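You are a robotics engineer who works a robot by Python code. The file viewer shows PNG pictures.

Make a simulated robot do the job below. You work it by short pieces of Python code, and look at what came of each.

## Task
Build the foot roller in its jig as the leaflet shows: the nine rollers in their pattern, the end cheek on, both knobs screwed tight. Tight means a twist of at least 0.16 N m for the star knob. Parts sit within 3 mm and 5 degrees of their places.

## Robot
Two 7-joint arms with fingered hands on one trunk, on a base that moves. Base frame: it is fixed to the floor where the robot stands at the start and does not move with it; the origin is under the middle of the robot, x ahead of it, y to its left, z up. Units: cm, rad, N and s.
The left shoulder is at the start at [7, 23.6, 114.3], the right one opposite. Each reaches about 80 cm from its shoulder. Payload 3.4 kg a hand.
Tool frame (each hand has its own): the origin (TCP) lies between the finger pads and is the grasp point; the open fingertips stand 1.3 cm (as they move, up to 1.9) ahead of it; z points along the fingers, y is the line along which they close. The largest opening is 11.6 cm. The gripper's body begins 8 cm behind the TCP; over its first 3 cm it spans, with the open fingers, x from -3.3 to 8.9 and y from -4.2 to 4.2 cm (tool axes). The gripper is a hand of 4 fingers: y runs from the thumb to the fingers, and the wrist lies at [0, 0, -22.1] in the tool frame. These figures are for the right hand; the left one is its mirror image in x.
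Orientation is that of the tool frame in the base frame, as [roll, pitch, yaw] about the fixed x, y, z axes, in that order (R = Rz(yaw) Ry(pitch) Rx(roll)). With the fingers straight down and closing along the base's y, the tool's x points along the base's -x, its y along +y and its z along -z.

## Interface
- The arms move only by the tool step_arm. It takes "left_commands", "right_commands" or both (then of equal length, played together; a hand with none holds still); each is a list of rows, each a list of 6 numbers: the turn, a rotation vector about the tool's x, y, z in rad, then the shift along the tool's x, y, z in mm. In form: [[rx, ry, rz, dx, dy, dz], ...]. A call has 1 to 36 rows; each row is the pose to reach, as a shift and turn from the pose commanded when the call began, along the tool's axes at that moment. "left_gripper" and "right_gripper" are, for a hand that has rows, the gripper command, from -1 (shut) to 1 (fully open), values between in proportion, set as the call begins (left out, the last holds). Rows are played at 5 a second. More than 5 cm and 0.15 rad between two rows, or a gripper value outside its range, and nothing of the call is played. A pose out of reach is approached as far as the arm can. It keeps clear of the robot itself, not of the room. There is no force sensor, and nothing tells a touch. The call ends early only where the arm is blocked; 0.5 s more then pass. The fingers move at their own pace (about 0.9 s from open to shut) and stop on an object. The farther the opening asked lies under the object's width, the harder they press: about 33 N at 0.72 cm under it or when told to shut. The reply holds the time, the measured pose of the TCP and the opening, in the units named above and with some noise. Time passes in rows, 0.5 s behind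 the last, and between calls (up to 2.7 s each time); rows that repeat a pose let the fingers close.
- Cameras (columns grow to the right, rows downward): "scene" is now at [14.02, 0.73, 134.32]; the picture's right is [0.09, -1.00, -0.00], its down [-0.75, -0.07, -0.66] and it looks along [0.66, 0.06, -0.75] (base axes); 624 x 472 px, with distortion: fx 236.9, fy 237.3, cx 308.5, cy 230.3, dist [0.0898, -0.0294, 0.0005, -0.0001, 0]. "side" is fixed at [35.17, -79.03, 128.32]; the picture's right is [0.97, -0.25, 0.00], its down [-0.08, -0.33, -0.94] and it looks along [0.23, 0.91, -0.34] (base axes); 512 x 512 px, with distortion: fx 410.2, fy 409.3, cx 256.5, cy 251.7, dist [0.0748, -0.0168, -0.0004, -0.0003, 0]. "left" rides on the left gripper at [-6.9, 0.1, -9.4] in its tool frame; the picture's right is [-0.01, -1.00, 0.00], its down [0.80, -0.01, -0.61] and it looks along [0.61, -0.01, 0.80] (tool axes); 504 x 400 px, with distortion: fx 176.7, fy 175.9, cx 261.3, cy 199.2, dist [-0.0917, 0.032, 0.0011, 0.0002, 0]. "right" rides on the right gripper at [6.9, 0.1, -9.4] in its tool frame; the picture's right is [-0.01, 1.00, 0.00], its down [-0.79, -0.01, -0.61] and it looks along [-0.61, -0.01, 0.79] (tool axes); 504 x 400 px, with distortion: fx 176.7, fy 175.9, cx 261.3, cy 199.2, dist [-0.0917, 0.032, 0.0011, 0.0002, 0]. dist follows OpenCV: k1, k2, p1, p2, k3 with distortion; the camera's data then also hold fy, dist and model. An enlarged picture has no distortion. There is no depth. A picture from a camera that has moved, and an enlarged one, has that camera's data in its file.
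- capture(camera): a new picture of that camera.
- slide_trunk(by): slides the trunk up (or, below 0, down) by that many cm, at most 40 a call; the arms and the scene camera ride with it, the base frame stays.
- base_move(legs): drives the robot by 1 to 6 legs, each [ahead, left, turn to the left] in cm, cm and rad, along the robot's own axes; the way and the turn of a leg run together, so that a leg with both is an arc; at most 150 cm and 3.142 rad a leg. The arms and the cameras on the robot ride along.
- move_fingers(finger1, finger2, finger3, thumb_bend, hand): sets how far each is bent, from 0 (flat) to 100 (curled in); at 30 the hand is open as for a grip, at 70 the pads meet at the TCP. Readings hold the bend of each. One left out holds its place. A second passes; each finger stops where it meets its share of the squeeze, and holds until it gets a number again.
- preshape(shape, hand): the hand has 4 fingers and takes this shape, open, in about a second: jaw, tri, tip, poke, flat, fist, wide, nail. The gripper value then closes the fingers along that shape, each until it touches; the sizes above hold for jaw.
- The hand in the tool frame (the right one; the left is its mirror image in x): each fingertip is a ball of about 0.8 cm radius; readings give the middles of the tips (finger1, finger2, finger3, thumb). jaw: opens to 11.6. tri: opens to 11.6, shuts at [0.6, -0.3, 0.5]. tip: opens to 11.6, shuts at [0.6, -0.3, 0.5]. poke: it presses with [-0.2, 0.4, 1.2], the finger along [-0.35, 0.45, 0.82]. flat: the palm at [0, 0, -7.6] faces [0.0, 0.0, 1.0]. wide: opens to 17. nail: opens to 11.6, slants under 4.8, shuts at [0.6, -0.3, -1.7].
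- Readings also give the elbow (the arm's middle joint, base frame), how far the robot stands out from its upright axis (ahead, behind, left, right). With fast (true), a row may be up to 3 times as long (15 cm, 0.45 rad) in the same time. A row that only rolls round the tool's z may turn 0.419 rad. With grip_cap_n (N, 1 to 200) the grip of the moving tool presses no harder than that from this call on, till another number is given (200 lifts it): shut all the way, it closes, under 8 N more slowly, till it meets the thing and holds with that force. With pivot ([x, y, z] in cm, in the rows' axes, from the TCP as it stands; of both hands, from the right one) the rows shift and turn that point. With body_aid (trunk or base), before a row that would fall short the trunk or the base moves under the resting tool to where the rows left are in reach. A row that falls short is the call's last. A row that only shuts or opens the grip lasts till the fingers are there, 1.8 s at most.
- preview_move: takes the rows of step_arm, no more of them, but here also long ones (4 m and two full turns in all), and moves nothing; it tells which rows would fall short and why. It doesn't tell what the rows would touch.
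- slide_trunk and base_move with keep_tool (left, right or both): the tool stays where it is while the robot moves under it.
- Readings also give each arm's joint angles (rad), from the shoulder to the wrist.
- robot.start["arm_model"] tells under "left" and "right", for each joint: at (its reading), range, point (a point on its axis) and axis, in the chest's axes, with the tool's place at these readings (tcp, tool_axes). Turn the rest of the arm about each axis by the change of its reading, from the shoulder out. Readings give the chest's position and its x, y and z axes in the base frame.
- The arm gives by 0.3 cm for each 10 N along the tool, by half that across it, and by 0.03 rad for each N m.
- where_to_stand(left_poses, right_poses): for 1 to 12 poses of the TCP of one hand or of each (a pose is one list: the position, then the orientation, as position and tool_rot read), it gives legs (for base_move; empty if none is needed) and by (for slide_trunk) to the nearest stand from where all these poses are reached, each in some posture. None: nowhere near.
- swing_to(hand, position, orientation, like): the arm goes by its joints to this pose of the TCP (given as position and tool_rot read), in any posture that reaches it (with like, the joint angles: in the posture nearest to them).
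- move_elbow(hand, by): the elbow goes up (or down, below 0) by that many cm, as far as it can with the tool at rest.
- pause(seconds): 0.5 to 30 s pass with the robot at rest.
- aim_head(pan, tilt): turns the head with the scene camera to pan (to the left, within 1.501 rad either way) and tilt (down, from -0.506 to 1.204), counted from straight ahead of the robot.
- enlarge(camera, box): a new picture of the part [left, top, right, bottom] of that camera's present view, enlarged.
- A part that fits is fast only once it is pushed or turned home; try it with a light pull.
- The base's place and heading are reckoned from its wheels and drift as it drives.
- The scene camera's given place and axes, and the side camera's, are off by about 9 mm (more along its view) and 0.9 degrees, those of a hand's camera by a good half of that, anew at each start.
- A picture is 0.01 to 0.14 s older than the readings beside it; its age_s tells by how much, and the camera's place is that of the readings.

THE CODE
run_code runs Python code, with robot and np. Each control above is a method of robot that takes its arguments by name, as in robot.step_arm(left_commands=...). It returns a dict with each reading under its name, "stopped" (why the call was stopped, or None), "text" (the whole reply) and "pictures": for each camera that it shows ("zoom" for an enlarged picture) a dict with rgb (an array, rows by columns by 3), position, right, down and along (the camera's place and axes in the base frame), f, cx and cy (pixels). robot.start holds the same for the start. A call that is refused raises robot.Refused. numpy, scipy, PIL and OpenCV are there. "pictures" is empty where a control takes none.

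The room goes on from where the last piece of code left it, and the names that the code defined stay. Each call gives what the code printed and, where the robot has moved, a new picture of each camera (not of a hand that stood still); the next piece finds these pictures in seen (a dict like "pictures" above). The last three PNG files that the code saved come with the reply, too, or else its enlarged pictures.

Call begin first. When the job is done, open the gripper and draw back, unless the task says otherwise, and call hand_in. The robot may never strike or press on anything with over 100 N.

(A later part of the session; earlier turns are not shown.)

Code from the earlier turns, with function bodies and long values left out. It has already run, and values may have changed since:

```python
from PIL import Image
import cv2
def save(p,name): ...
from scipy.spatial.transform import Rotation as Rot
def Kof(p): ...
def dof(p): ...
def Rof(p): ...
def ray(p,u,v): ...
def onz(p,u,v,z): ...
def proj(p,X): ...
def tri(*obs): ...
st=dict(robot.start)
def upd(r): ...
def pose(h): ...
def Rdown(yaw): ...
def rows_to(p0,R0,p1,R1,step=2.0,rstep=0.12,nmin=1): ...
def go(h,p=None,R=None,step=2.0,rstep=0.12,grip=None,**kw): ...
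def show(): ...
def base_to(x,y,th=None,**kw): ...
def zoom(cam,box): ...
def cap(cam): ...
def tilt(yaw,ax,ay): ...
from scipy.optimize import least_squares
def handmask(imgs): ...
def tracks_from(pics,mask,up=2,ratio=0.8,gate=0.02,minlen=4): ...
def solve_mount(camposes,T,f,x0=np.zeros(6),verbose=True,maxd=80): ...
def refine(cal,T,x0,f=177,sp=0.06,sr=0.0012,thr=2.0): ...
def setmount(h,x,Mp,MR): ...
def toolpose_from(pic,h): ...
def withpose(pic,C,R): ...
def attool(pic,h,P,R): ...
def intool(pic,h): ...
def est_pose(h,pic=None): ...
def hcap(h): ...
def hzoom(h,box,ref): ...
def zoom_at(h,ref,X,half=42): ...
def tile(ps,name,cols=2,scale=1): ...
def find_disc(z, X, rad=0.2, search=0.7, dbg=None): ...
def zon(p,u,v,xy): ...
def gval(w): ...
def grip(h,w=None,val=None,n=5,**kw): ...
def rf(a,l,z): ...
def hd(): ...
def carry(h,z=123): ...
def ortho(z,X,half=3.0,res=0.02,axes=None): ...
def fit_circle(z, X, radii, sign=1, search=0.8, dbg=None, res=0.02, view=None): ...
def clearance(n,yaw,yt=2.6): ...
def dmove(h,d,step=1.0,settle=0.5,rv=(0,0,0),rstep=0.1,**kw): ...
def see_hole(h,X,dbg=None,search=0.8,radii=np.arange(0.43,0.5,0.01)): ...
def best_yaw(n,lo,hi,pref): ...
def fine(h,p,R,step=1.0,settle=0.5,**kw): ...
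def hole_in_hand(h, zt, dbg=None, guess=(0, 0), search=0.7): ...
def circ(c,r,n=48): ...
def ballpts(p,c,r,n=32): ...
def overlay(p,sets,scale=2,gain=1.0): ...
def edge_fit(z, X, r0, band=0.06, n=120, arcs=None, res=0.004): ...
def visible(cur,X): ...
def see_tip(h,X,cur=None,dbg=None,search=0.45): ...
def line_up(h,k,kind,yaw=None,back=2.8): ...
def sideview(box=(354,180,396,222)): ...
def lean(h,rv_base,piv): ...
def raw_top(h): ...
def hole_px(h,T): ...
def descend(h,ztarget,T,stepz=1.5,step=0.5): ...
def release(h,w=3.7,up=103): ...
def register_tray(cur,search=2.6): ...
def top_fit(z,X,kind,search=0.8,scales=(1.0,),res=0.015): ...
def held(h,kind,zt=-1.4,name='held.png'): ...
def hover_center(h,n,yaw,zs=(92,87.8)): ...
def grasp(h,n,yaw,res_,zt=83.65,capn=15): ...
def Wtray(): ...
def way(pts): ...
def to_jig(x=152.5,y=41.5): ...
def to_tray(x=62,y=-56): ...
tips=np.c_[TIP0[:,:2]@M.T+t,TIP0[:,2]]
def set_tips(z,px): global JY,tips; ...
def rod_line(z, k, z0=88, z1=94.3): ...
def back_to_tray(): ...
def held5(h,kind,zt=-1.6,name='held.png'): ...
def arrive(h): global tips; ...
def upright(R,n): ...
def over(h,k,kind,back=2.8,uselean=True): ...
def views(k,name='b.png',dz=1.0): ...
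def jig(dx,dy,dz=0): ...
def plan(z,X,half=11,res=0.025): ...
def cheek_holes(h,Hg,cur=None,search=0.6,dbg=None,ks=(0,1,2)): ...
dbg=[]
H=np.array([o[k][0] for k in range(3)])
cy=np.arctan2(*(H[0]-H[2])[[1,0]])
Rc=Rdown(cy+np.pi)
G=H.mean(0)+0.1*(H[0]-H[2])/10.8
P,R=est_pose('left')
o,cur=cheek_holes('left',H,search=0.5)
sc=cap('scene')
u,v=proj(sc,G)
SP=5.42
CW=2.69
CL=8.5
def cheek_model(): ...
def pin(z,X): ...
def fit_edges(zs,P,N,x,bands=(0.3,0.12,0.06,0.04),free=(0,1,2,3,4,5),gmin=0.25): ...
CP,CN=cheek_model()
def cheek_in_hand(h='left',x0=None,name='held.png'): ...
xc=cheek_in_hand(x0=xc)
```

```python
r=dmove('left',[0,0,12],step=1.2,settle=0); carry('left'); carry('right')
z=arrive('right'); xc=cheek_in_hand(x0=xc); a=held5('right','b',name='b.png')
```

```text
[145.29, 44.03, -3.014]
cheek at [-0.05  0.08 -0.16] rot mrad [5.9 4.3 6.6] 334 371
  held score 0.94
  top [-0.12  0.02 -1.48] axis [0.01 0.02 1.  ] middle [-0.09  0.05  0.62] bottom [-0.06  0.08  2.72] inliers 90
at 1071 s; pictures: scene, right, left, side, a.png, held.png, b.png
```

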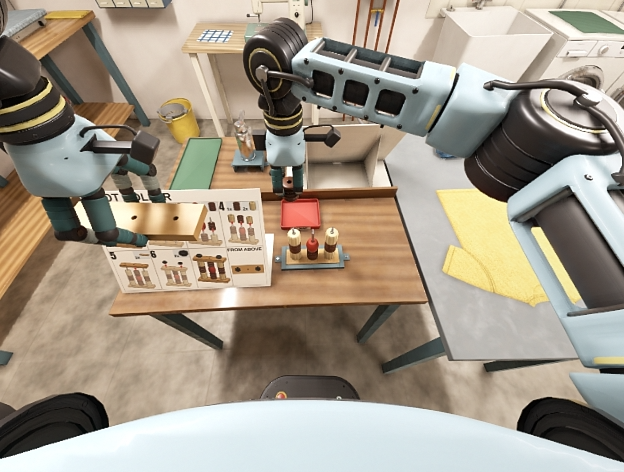

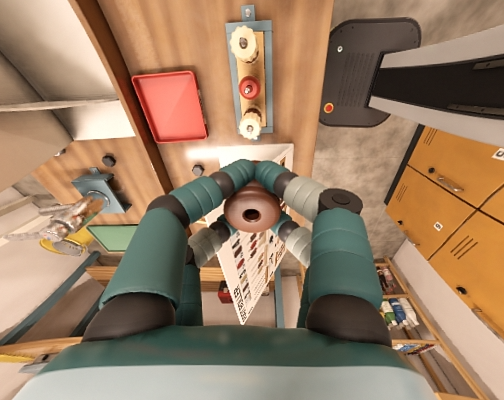

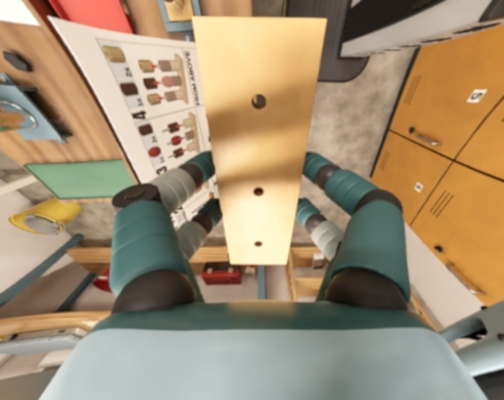

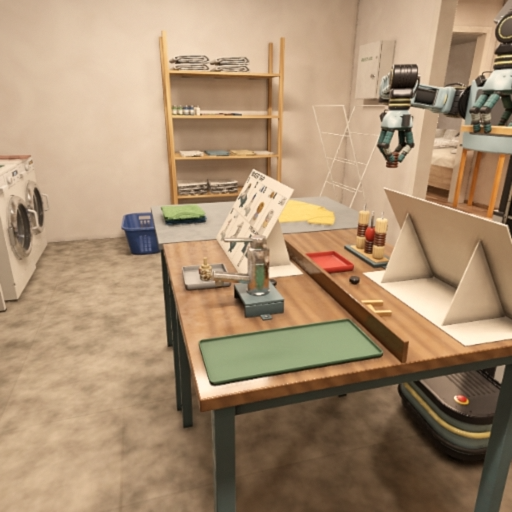

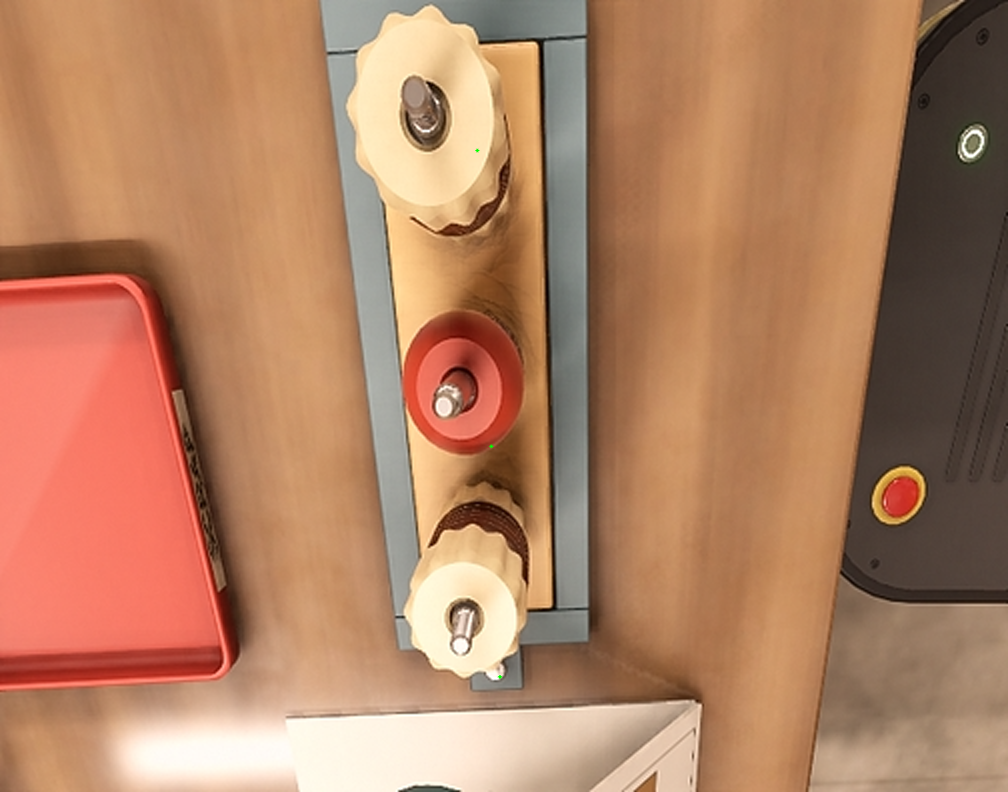

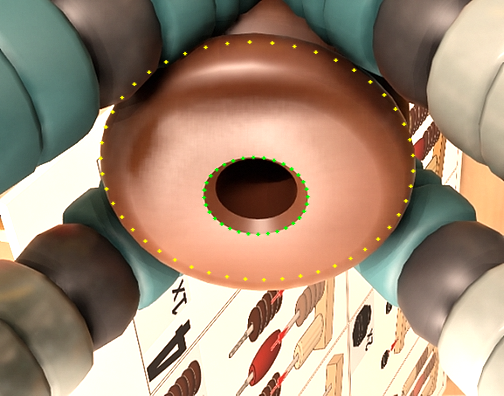

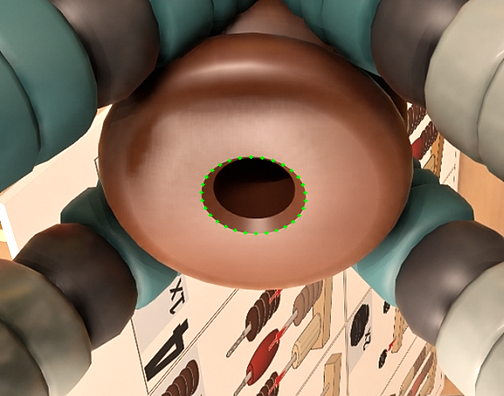

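```python
set_tips(z,[(416,91),(444,406),(461,647)])
T=over('right',1,'b',back=2.8)
```

```text
[[94.64 43.4  97.2 ]
 [95.54 38.03 96.2 ]
 [96.48 32.67 97.2 ]] 1.7399032058607207 10.885548939107661
  held score 0.94
  top [-0.12  0.02 -1.48] axis [0.01 0.02 1.  ] middle [-0.09  0.05  0.62] bottom [-0.06  0.08  2.72] inliers 90
  held score 0.92
  top [-0.12  0.01 -1.48] axis [0.01 0.02 1.  ] middle [-0.08  0.04  0.62] bottom [-0.05  0.08  2.72] inliers 87
tip [95.58 38.03 96.2 ] vs [95.54 38.03 96.2 ] 0.88 roller axis [ 0.01  0.   -1.  ]
to go [-0.54  2.87 -2.81]
[95.47 38.25 99.43]
scene px/cm 48.8
at 1077 s; pictures: scene, right, side, held.png, a.png, b.png
```

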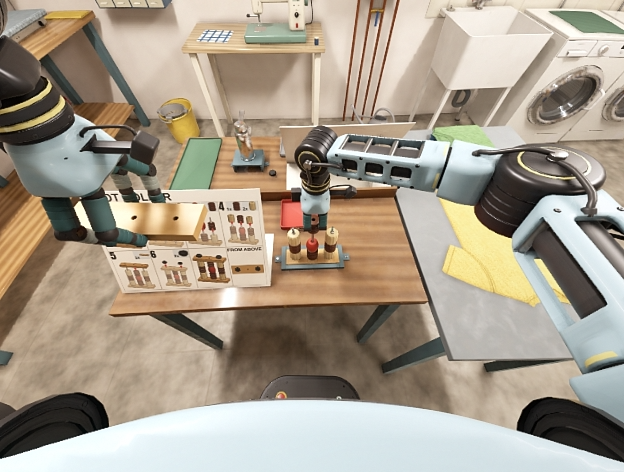

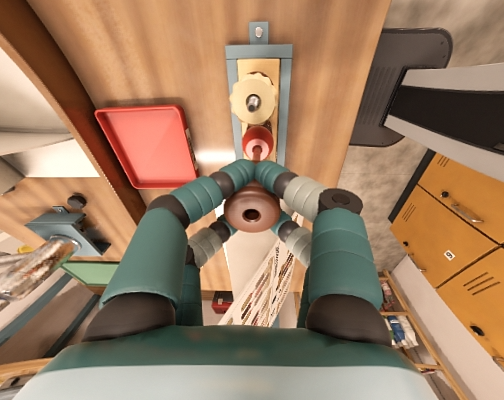

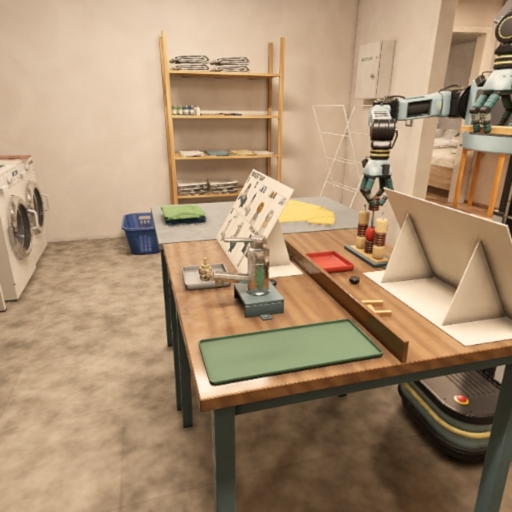

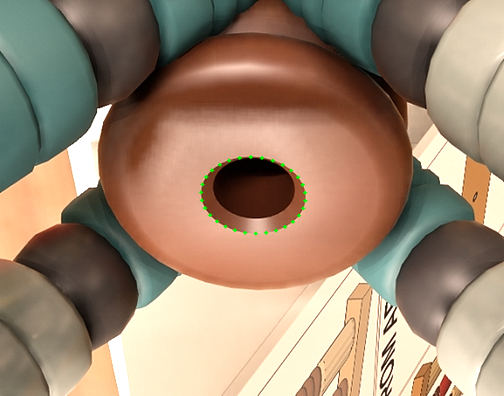

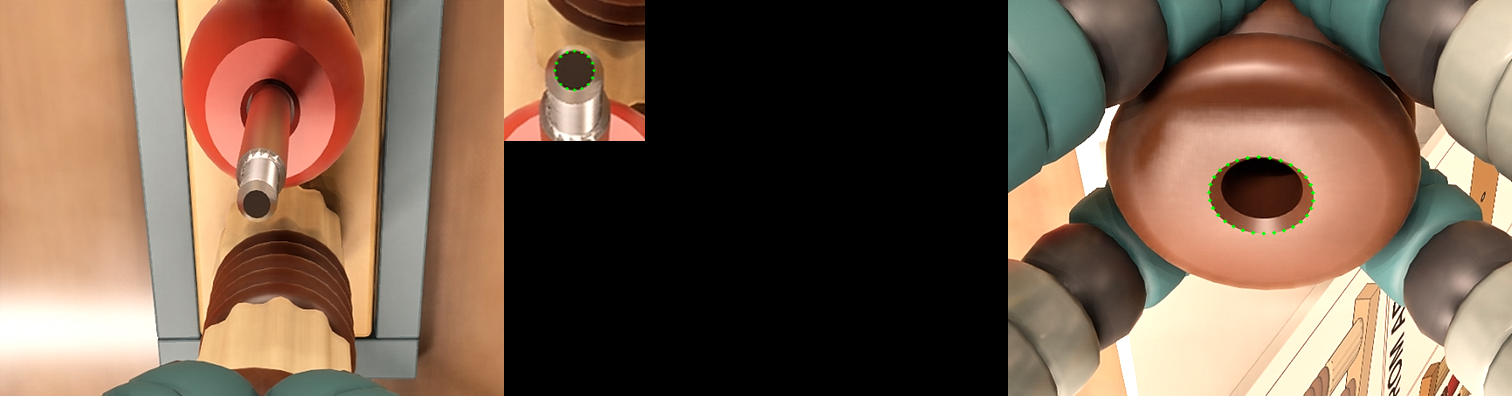

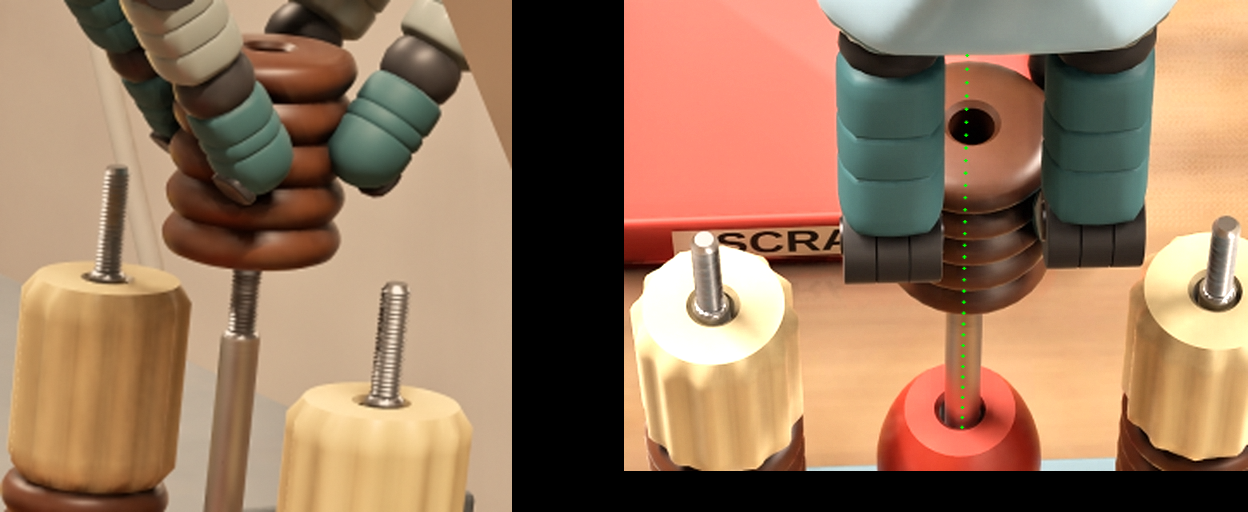

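```python
r=dmove('right',jig(-0.08,-0.12),settle=0)
ok=descend('right',93.7,T); print(ok)
if ok:
    r=release('right',w=3.4,up=104)
    save(zoom('side',[335,195,420,280]),'c.png')
```

```text
z 97.94 [95.5  38.05] short 0.06 hole shift [-0. -0.] 0.85
z 96.46 [95.47 38.13] short 0.02 hole shift [-0.01 -0.01] 0.84
z 94.90 [95.39 38.08] short -0.06 hole shift [-0.04  0.01] 0.83
z 93.71 [95.41 38.07] short 0.01 hole shift [ 0.01 -0.  ] 0.6
True
at 1087 s; pictures: scene, right, side, c.png
```

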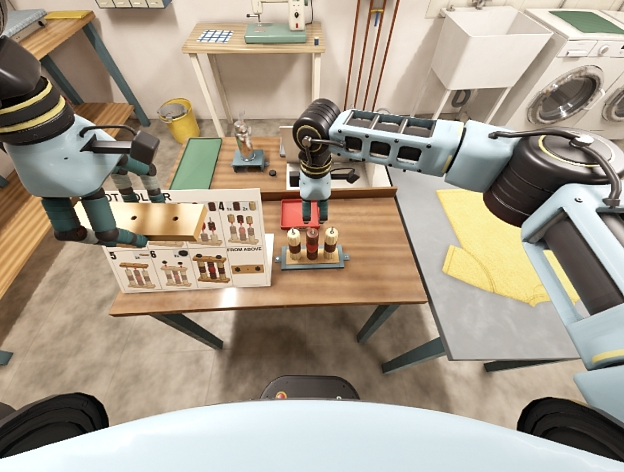

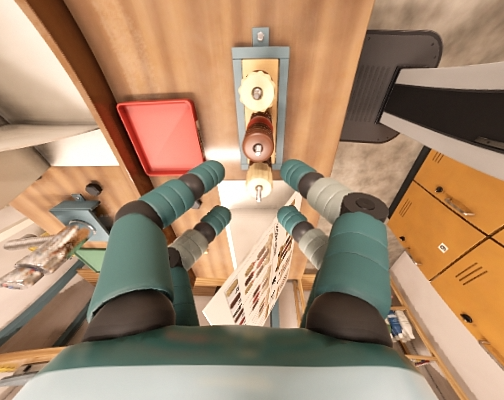

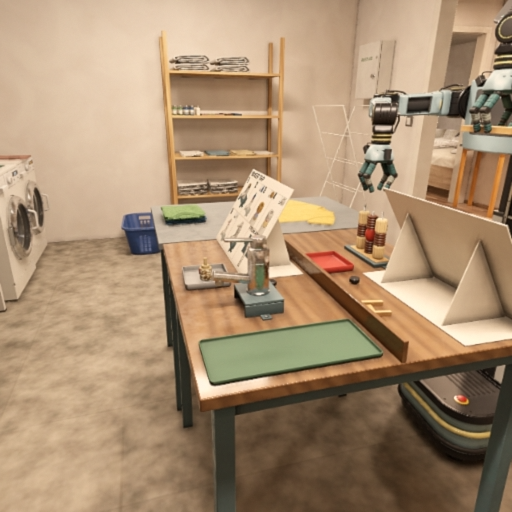

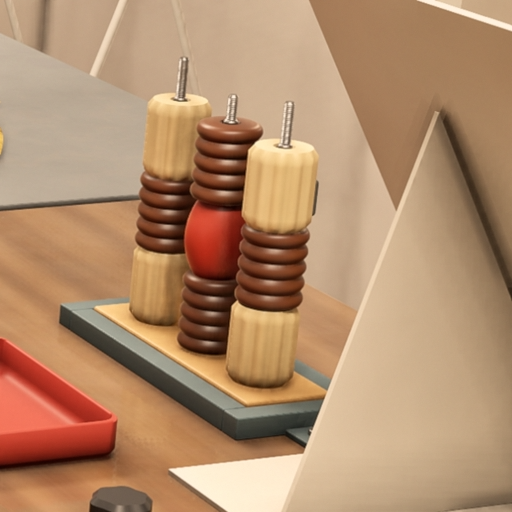

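```python
est=[]; dbg=[]; obsT=[[],[],[]]
for dx,dy,zz in [(0,2,106),(2.5,1,107),(-3,1.5,108),(0,4,105),(0,0,108),(4,3,108),(-4,3,108)]:
    p=tips[1]+jig(dx,dy); p[2]=zz
    r=go('right',p,Rdown(JY),step=1.5,grip=1.0); upd(robot.pause(seconds=0.5)); cur=hcap('right'); row=[]
    for k in range(3):
        Pt,rr,s,_,z=see_tip('right',tips[k],cur,dbg); row.append(Pt if s>0.6 else Pt*np.nan)
        if s>0.6: obsT[k].append((z,*proj(z,Pt)))
    row=np.array(row); est.append(row); d=row[0]-row[2]; print(row[:,:2].ravel(),'yaw %.4f len %.3f'%(np.arctan2(d[1],d[0]),np.linalg.norm(d)))
tile(dbg,'a.png',cols=9)
for k in range(3): print(tri(*obsT[k]))
print(np.nanmean(est,0))
```

```text
[94.73 43.42 95.64 38.06 96.55 32.79] yaw 1.7400 len 10.784
[94.67 43.37 95.58 38.01 96.5  32.72] yaw 1.7410 len 10.802
[94.7  43.36 95.62 38.01 96.52 32.73] yaw 1.7400 len 10.791
[94.63 43.36 95.55 37.97 96.45 32.68] yaw 1.7395 len 10.832
[94.66 43.32 95.58 37.96 96.48 32.67] yaw 1.7403 len 10.797
[94.66 43.32 95.56 37.94 96.48 32.67] yaw 1.7403 len 10.805
[94.55 43.32 95.47 37.96 96.35 32.7 ] yaw 1.7386 len 10.778
(array([94.66, 43.33, 97.06]), [0.1, 0.02, 0.06, 0.02, 0.02, 0.05, 0.09])
(array([95.58, 37.96, 96.14]), [0.1, 0.02, 0.07, 0.03, 0.02, 0.05, 0.1])
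(array([96.49, 32.59, 97.05]), [0.09, 0.01, 0.07, 0.05, 0.01, 0.04, 0.1])
[[94.66 43.35 97.2 ]
 [95.57 37.99 96.2 ]
 [96.47 32.71 97.2 ]]
at 1100 s; pictures: scene, right, side, a.png
```

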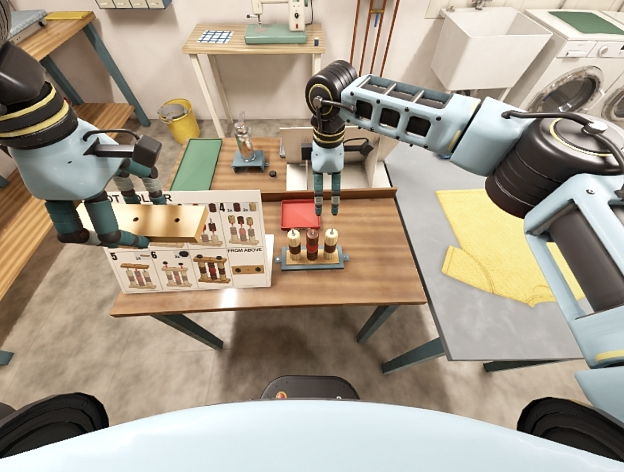

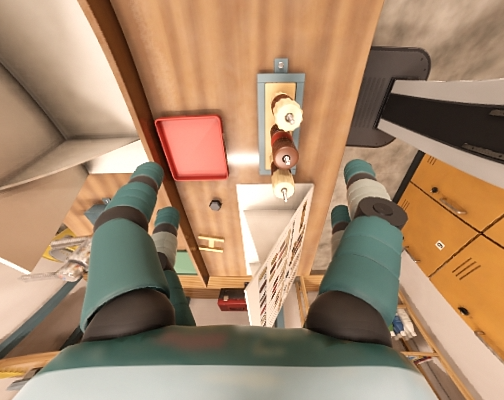

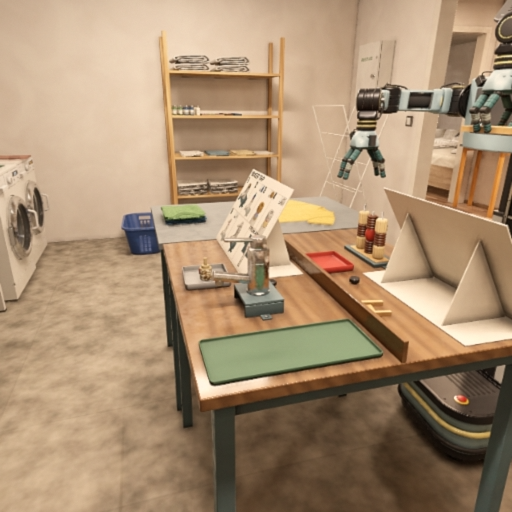

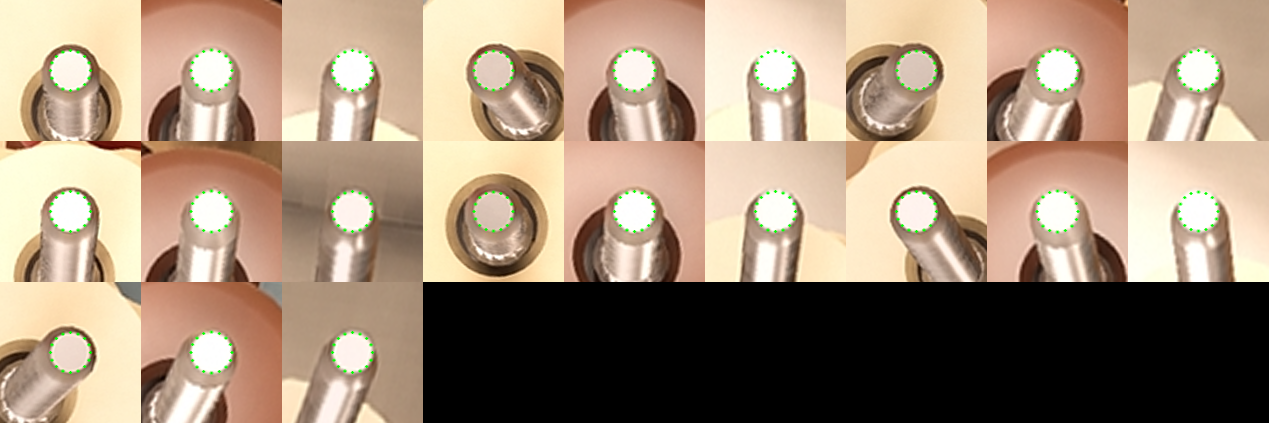

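```python
JY=1.740; ctr=np.array([95.57,37.98,97.1]); e=np.array([np.cos(JY),np.sin(JY),0]); tips=np.array([ctr+5.42*e,ctr+[0,0,-0.97],ctr-5.42*e])
r=go('right',[100,50,118],Rdown(JY),step=2.5,grip=gval(3.7)); r=go('right',rf(36,-27,122),Rdown(JY),step=3)
xc=cheek_in_hand(x0=xc)
def cheek_goal(ztop,off=(0,0)):
    Rch=Rdown(JY-np.pi); Rt=Rch@Rot.from_rotvec(xc[3:]).as_matrix().T; c=np.array([ctr[0],ctr[1],ztop])+jig(*off); return c-Rt@xc[:3],Rt
Pg,Rg=cheek_goal(119,(9,0)); r=go('left',Pg,Rg,step=2.5)
Pg,Rg=cheek_goal(108,(9.5,-2)); r=go('left',Pg,Rg,step=1.5); r=fine('left',Pg,Rg)
cur=hcap('left'); dbg=[]; row=[]
for k in range(3):
    Pt,rr,s,_,z=see_tip('left',tips[k],cur,dbg); print(k,Pt-tips[k],s,proj(cur,tips[k])); row.append(Pt)
d=row[0]-row[2]; print(np.arctan2(d[1],d[0]),np.linalg.norm(d)); tile(dbg,'a.png',cols=3)
```

```text
cheek at [-0.05  0.07 -0.17] rot mrad [2.4 8.1 7.8] 326 372
0 [ 0.06 -0.06  0.  ] 0.793256402015686 [159.75  60.37]
1 [ 0.02 -0.05  0.  ] 0.8940393924713135 [177.41 117.76]
2 [-0.23  0.14  0.  ] 0.2781662940979004 [184.75 163.68]
1.7164114478826207 10.59908530281212
at 1111 s; pictures: scene, right, left, side, held.png, a.png
```

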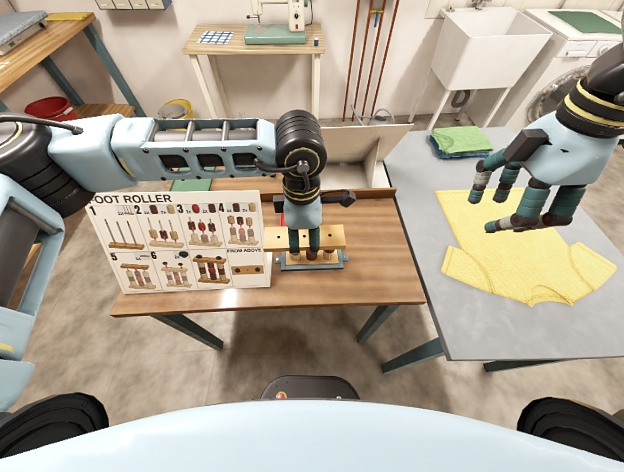

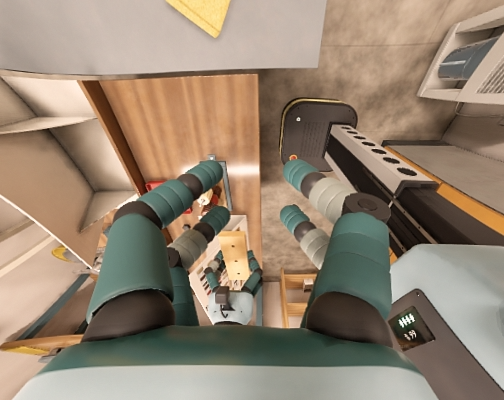

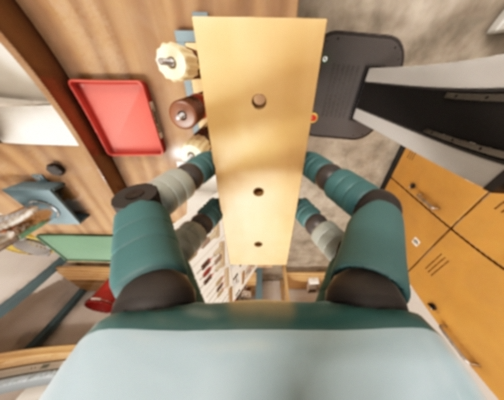

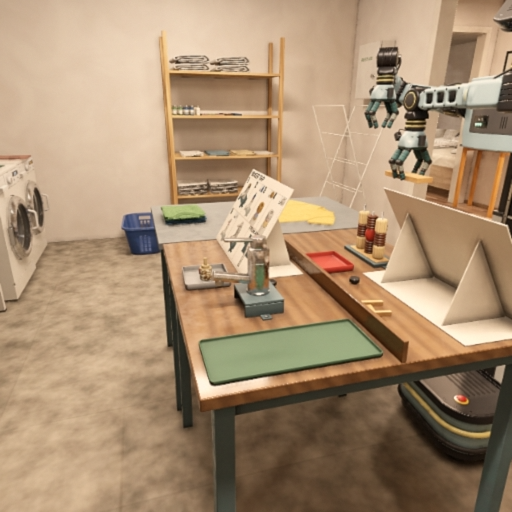

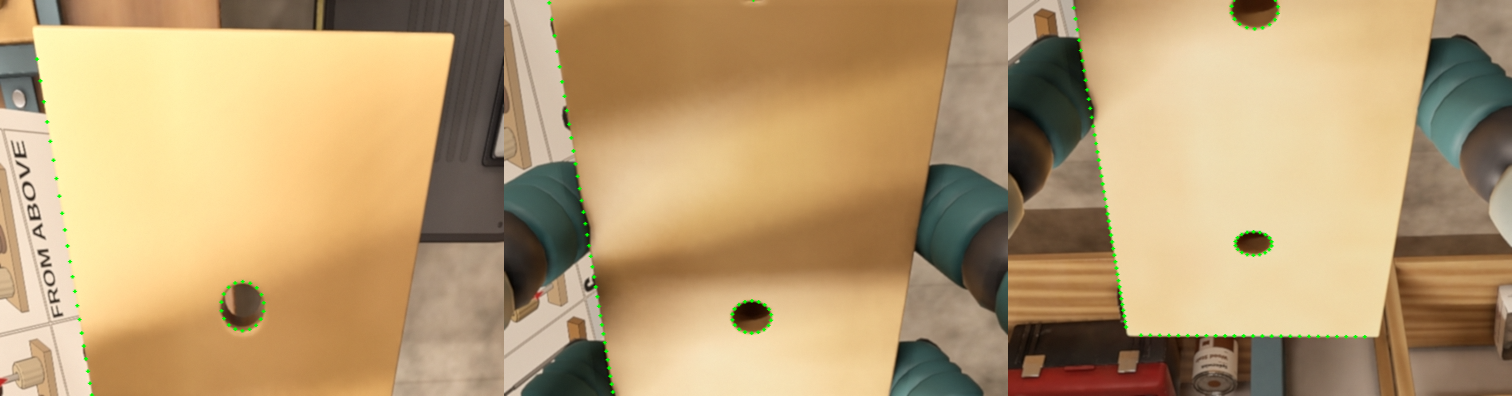

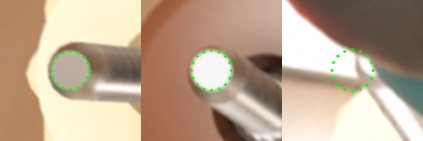

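```python
Pg,Rg=cheek_goal(108,(0,0)); r=go('left',Pg,Rg,step=1.5)
Pg,Rg=cheek_goal(101); r=go('left',Pg,Rg,step=1.0); upd(robot.pause(seconds=0.5))
xc=cheek_in_hand(x0=xc); Pg,Rg=cheek_goal(99.15); r=fine('left',Pg,Rg,step=0.5)
def cheek_report(name='a.png'):
    cur=hcap('left'); P,R=cur['tool']; A=R@Rot.from_rotvec(xc[3:]).as_matrix(); c=P+R@xc[:3]
    print('cheek centre',c,'err',(c-ctr)[:2],'rot err mrad (base)',(Rot.from_matrix(A@Rdown(JY-np.pi).T).as_rotvec()*1000).round(1))
    hc=c+A@[-SP,0,0]; z=zoom_at('left',cur,hc,half=16)
    hb=hc+A[:,2]*1.55; tipx=np.array([hc[0],hc[1],97.1])
    im=overlay(z,[circ(tipx,0.195,16),hc+0.35*(circ([0,0,0],1,24)@A.T),hb+0.35*(circ([0,0,0],1,24)@A.T)],scale=1,gain=2.0)
    s1=zoom('side',[350,192,398,240]); sc=cap('scene'); u,v=proj(sc,ctr); s2=zoom('scene',[u-42,v-32,u+42,v+28])
    tile([im,np.clip(np.asarray(z['rgb'])*2.0,0,255),s1,s2],name); return cur,z,hc,A
cur,z,hc,A=cheek_report()
```

```text
cheek at [-0.05  0.09 -0.17] rot mrad [0.3 9.9 8.5] 318 369
cheek centre [95.58 37.93 99.05] err [ 0.01 -0.05] rot err mrad (base) [-1.8 -1.9 -3.8]
at 1117 s; pictures: scene, left, side, held.png, a.png
```

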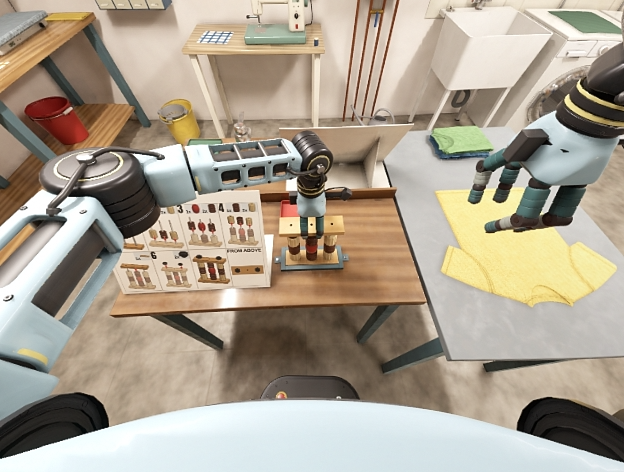

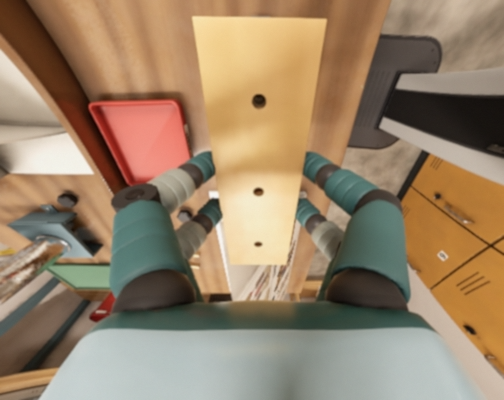

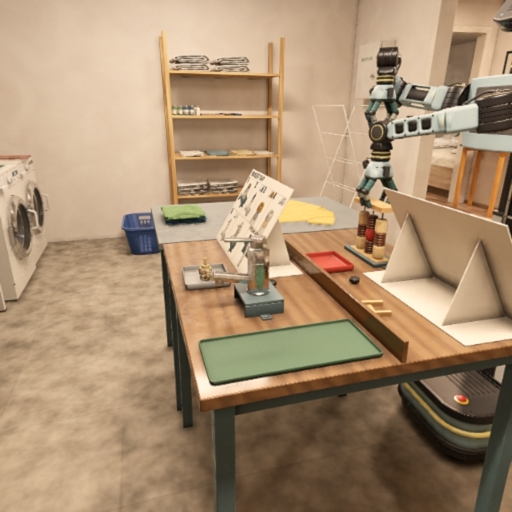

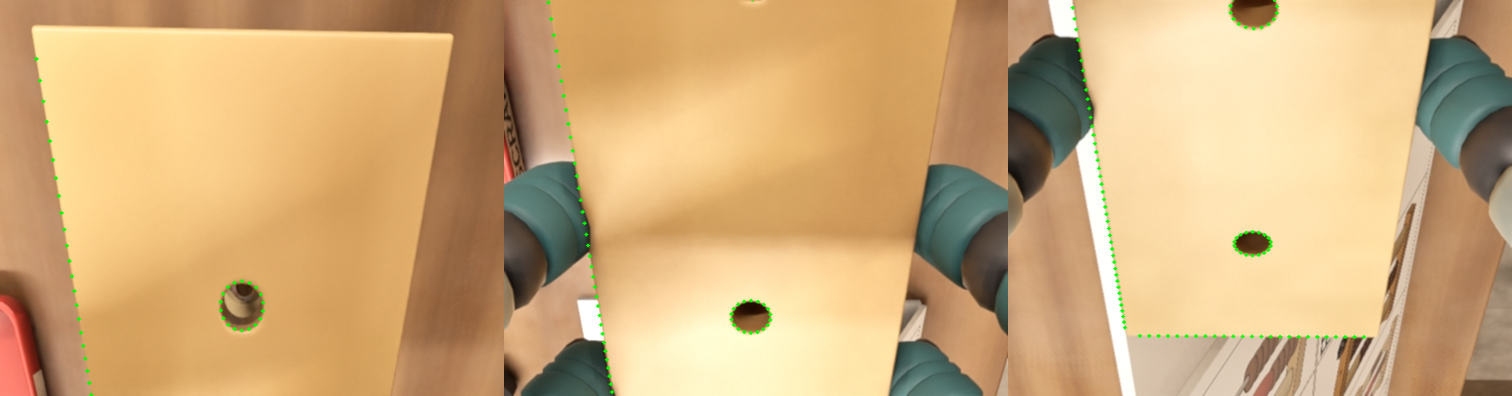

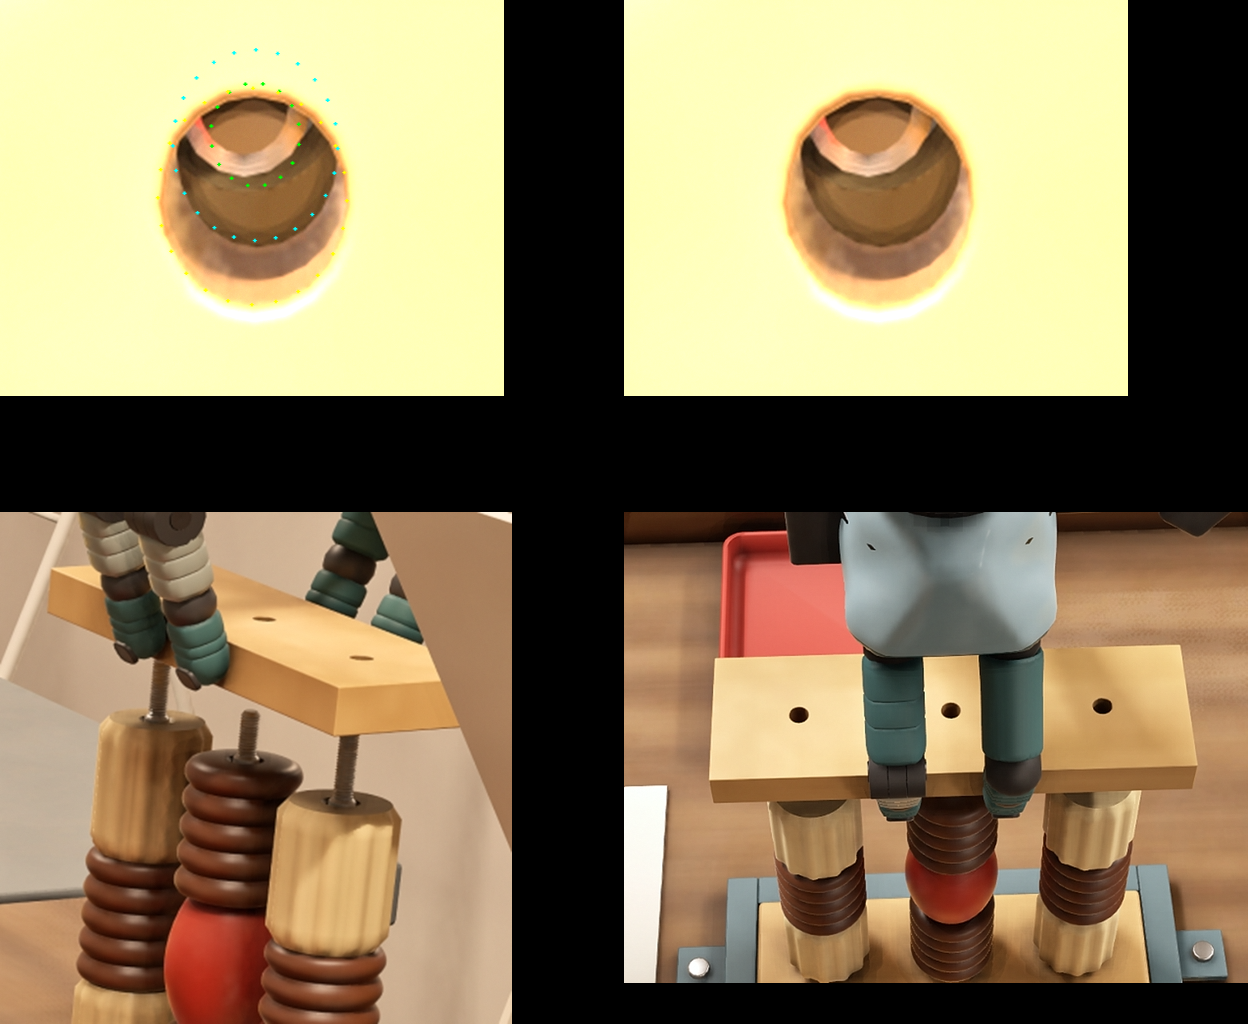

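```python
import glob
r=dmove('left',jig(-0.035,0.125)); 
zs0=zoom('side',[340,195,425,280]); old=np.asarray(Image.open('022_zoom.png').convert('RGB')).astype(np.float32)
def rod_axis_old(p0,p1,w):
    pts=[]
    for v in np.arange(p1[1],p0[1],4):
        u=p0[0]+(p1[0]-p0[0])*(v-p0[1])/(p1[1]-p0[1]); off=np.arange(-14,14,0.25)
        S=cv2.remap(cv2.GaussianBlur(old,(0,0),0.7),(u+off)[None].astype(np.float32),np.full((1,len(off)),v,np.float32),cv2.INTER_CUBIC)[0]
        G=np.linalg.norm(np.gradient(S,axis=0),axis=1); n=int(round(w/0.25)); sc=np.minimum(G[:-n],G[n:])+0.2*(G[:-n]+G[n:]); pts.append((u+off[sc.argmax()]+w/2,v))
    pts=np.array(pts); s=least_squares(lambda p:p[0]+p[1]*pts[:,1]-pts[:,0],[p1[0],0],loss='cauchy',f_scale=0.4); return s.x
LINES=[rod_axis_old((132,305),(151,105),13.5),rod_axis_old((181,335),(202,128),14),rod_axis_old((233,368),(256,152),14.5)]; print(LINES)
def side_check(name='b.png'):
    z=zoom('side',[356,192,396,232]); im=cv2.resize(np.asarray(z['rgb']),None,fx=2,fy=2,interpolation=cv2.INTER_CUBIC).copy()
    for L in LINES:
        for v in np.arange(-40,200,3.):
            u=L[0]+L[1]*v; uu=(u-zs0['cx'])/zs0['f']*z['f']+z['cx']; vv=(v-zs0['cy'])/zs0['f']*z['f']+z['cy']
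            cv2.circle(im,(int(((uu+.5)*2-.5)*16),int(((vv+.5)*2-.5)*16)),16,(0,255,0),-1,cv2.LINE_AA,4)
    Image.fromarray(im).save(name); print('px/cm',2*z['f']/133); return z
cur,z,hc,A=cheek_report(); zz=side_check()
```

```text
Traceback (most recent call last):
  File "code91", line 4, in <module>
    zs0=zoom('side',[340,195,425,280]); old=np.asarray(Image.open('022_zoom.png').convert('RGB')).astype(np.float32)
                                                       ~~~~~~~~~~^^^^^^^^^^^^^^^^
FileNotFoundError: [Errno 2] No such file or directory: '022_zoom.png'
at 1118 s; pictures: scene, side, 1721_zoom.png
```

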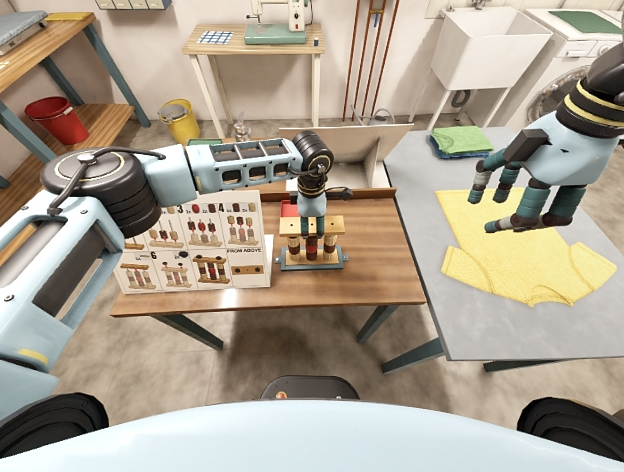

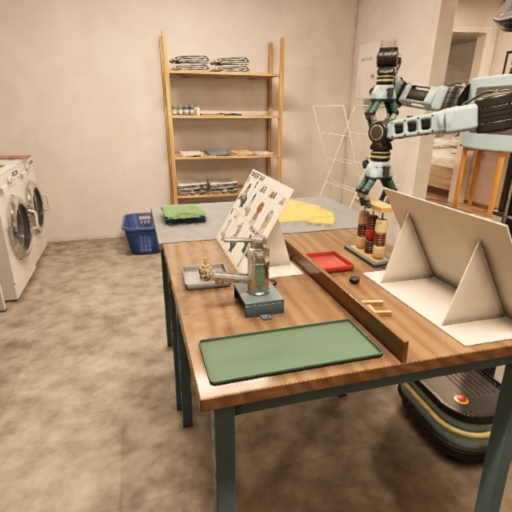

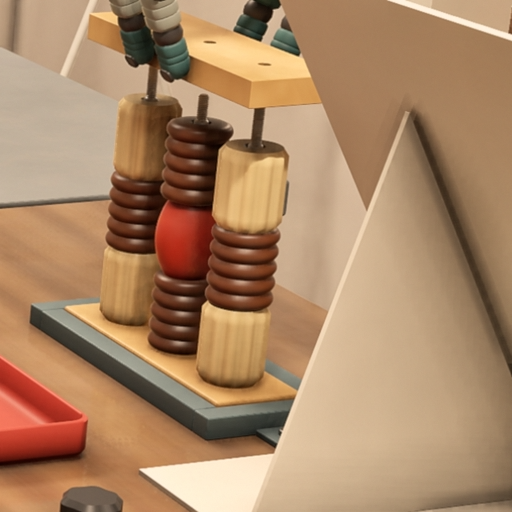

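```python
def ln(p,q): b=(q[0]-p[0])/(q[1]-p[1]); return (p[0]-b*p[1],b)
LINES=[ln((132,318),(155,58)),ln((180,348),(205,95)),ln((232,380),(261,101))]
def side_check(name='b.png'):
    z=zoom('side',[356,192,396,232]); im=cv2.resize(np.asarray(z['rgb']),None,fx=2,fy=2,interpolation=cv2.INTER_CUBIC).copy()
    for L in LINES:
        for v in np.arange(-40,200,3.):
            u=L[0]+L[1]*v; uu=(u-zs0['cx'])/zs0['f']*z['f']+z['cx']; vv=(v-zs0['cy'])/zs0['f']*z['f']+z['cy']
            cv2.circle(im,(int(((uu+.5)*2-.5)*16),int(((vv+.5)*2-.5)*16)),16,(0,255,0),-1,cv2.LINE_AA,4)
    Image.fromarray(im).save(name); print('px/cm',2*z['f']/133); return z
cur,z,hc,A=cheek_report(); zz=side_check()
```

```text
cheek centre [95.55 37.93 99.1 ] err [-0.02 -0.05] rot err mrad (base) [-1.5 -1.7 -4.7]
px/cm 79.1609022556391
at 1118 s; pictures: a.png, b.png
```

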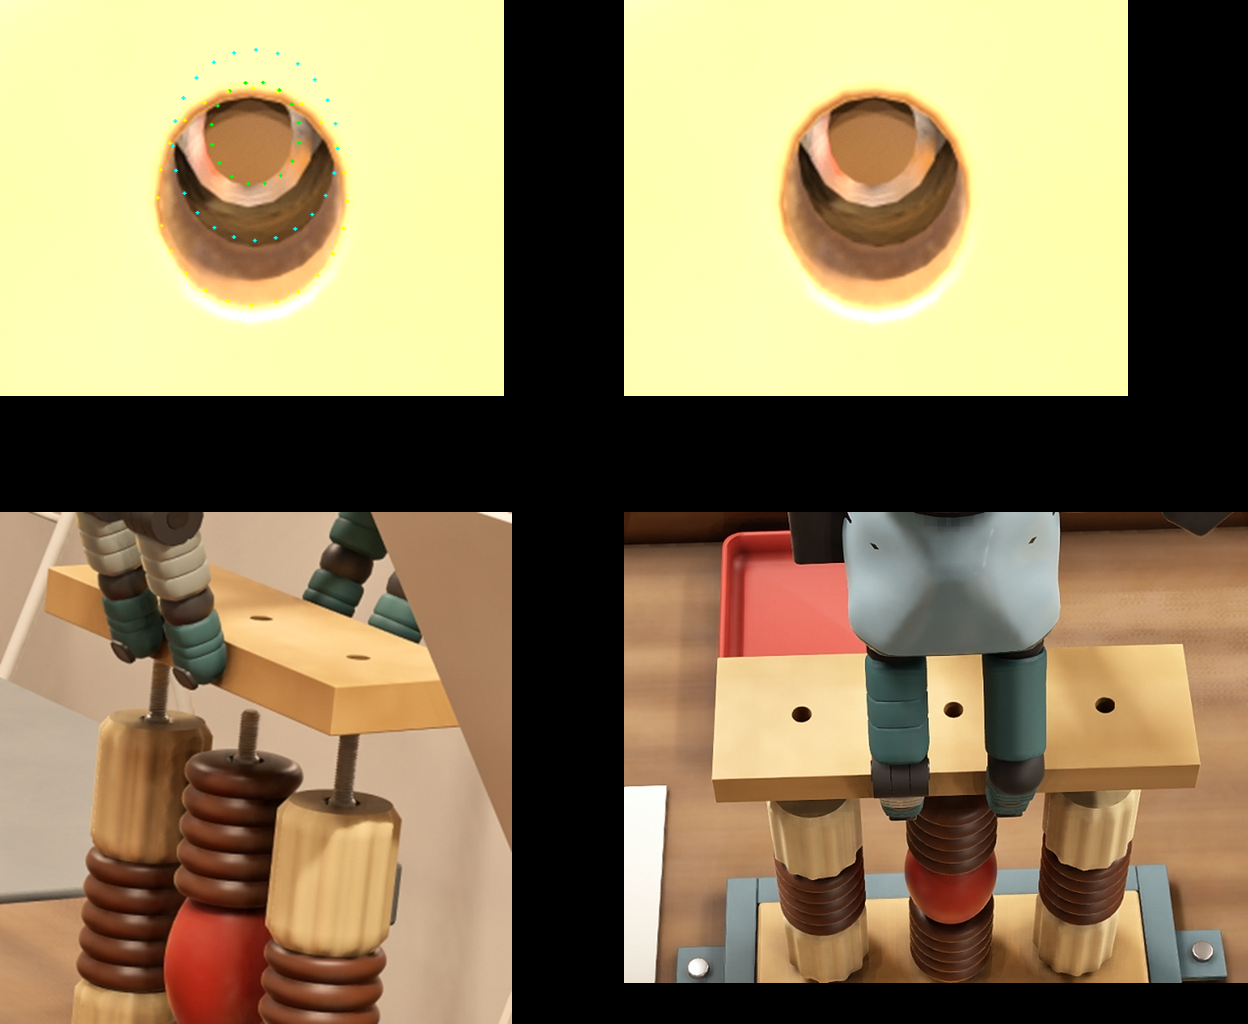

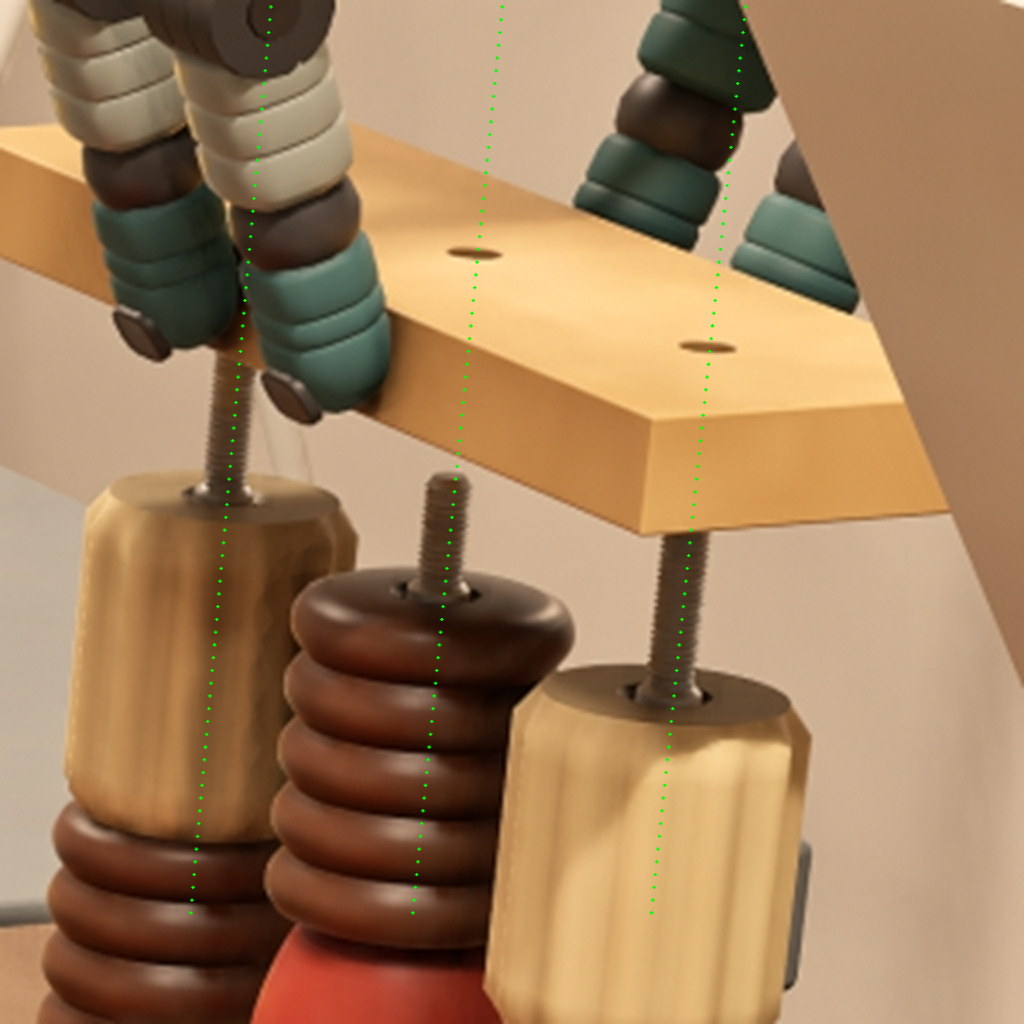

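```python
r=dmove('left',jig(-0.02,0),settle=0); x_ref=xc.copy(); okk=True
for dz in (-0.6,-0.5,-0.5,-0.6,-0.5):
    P0,_=est_pose('left'); r=dmove('left',[0,0,dz],step=0.15); P1,_=est_pose('left'); xc=cheek_in_hand(x0=xc)
    print('   z %.2f short %.2f'%(P1[2],P1[2]-P0[2]-dz))
    if abs(xc[2]-x_ref[2])>0.08 or np.abs(xc[3:]-x_ref[3:]).max()>0.025 or P1[2]-P0[2]-dz>0.25: okk=False; break
print(okk); cur,z,hc,A=cheek_report()
```

```text
cheek at [-0.05  0.1  -0.17] rot mrad [4.3 8.1 7.4] 317 365
   z 98.30 short -0.03
cheek at [-0.05  0.1  -0.17] rot mrad [3.8 8.  7.4] 320 372
   z 97.82 short 0.02
cheek at [-0.05  0.1  -0.17] rot mrad [4.5 8.  7.2] 307 367
   z 97.47 short 0.15
cheek at [-0.05  0.1  -0.17] rot mrad [3.7 7.7 7.8] 310 368
   z 96.82 short -0.05
cheek at [-0.06  0.1  -0.17] rot mrad [3.7 9.3 6.4] 308 358
   z 96.28 short -0.04
True
cheek centre [95.42 38.08 96.45] err [-0.15  0.1 ] rot err mrad (base) [-0.6 -5.4 -0.5]
at 1127 s; pictures: scene, left, side, held.png, a.png
```

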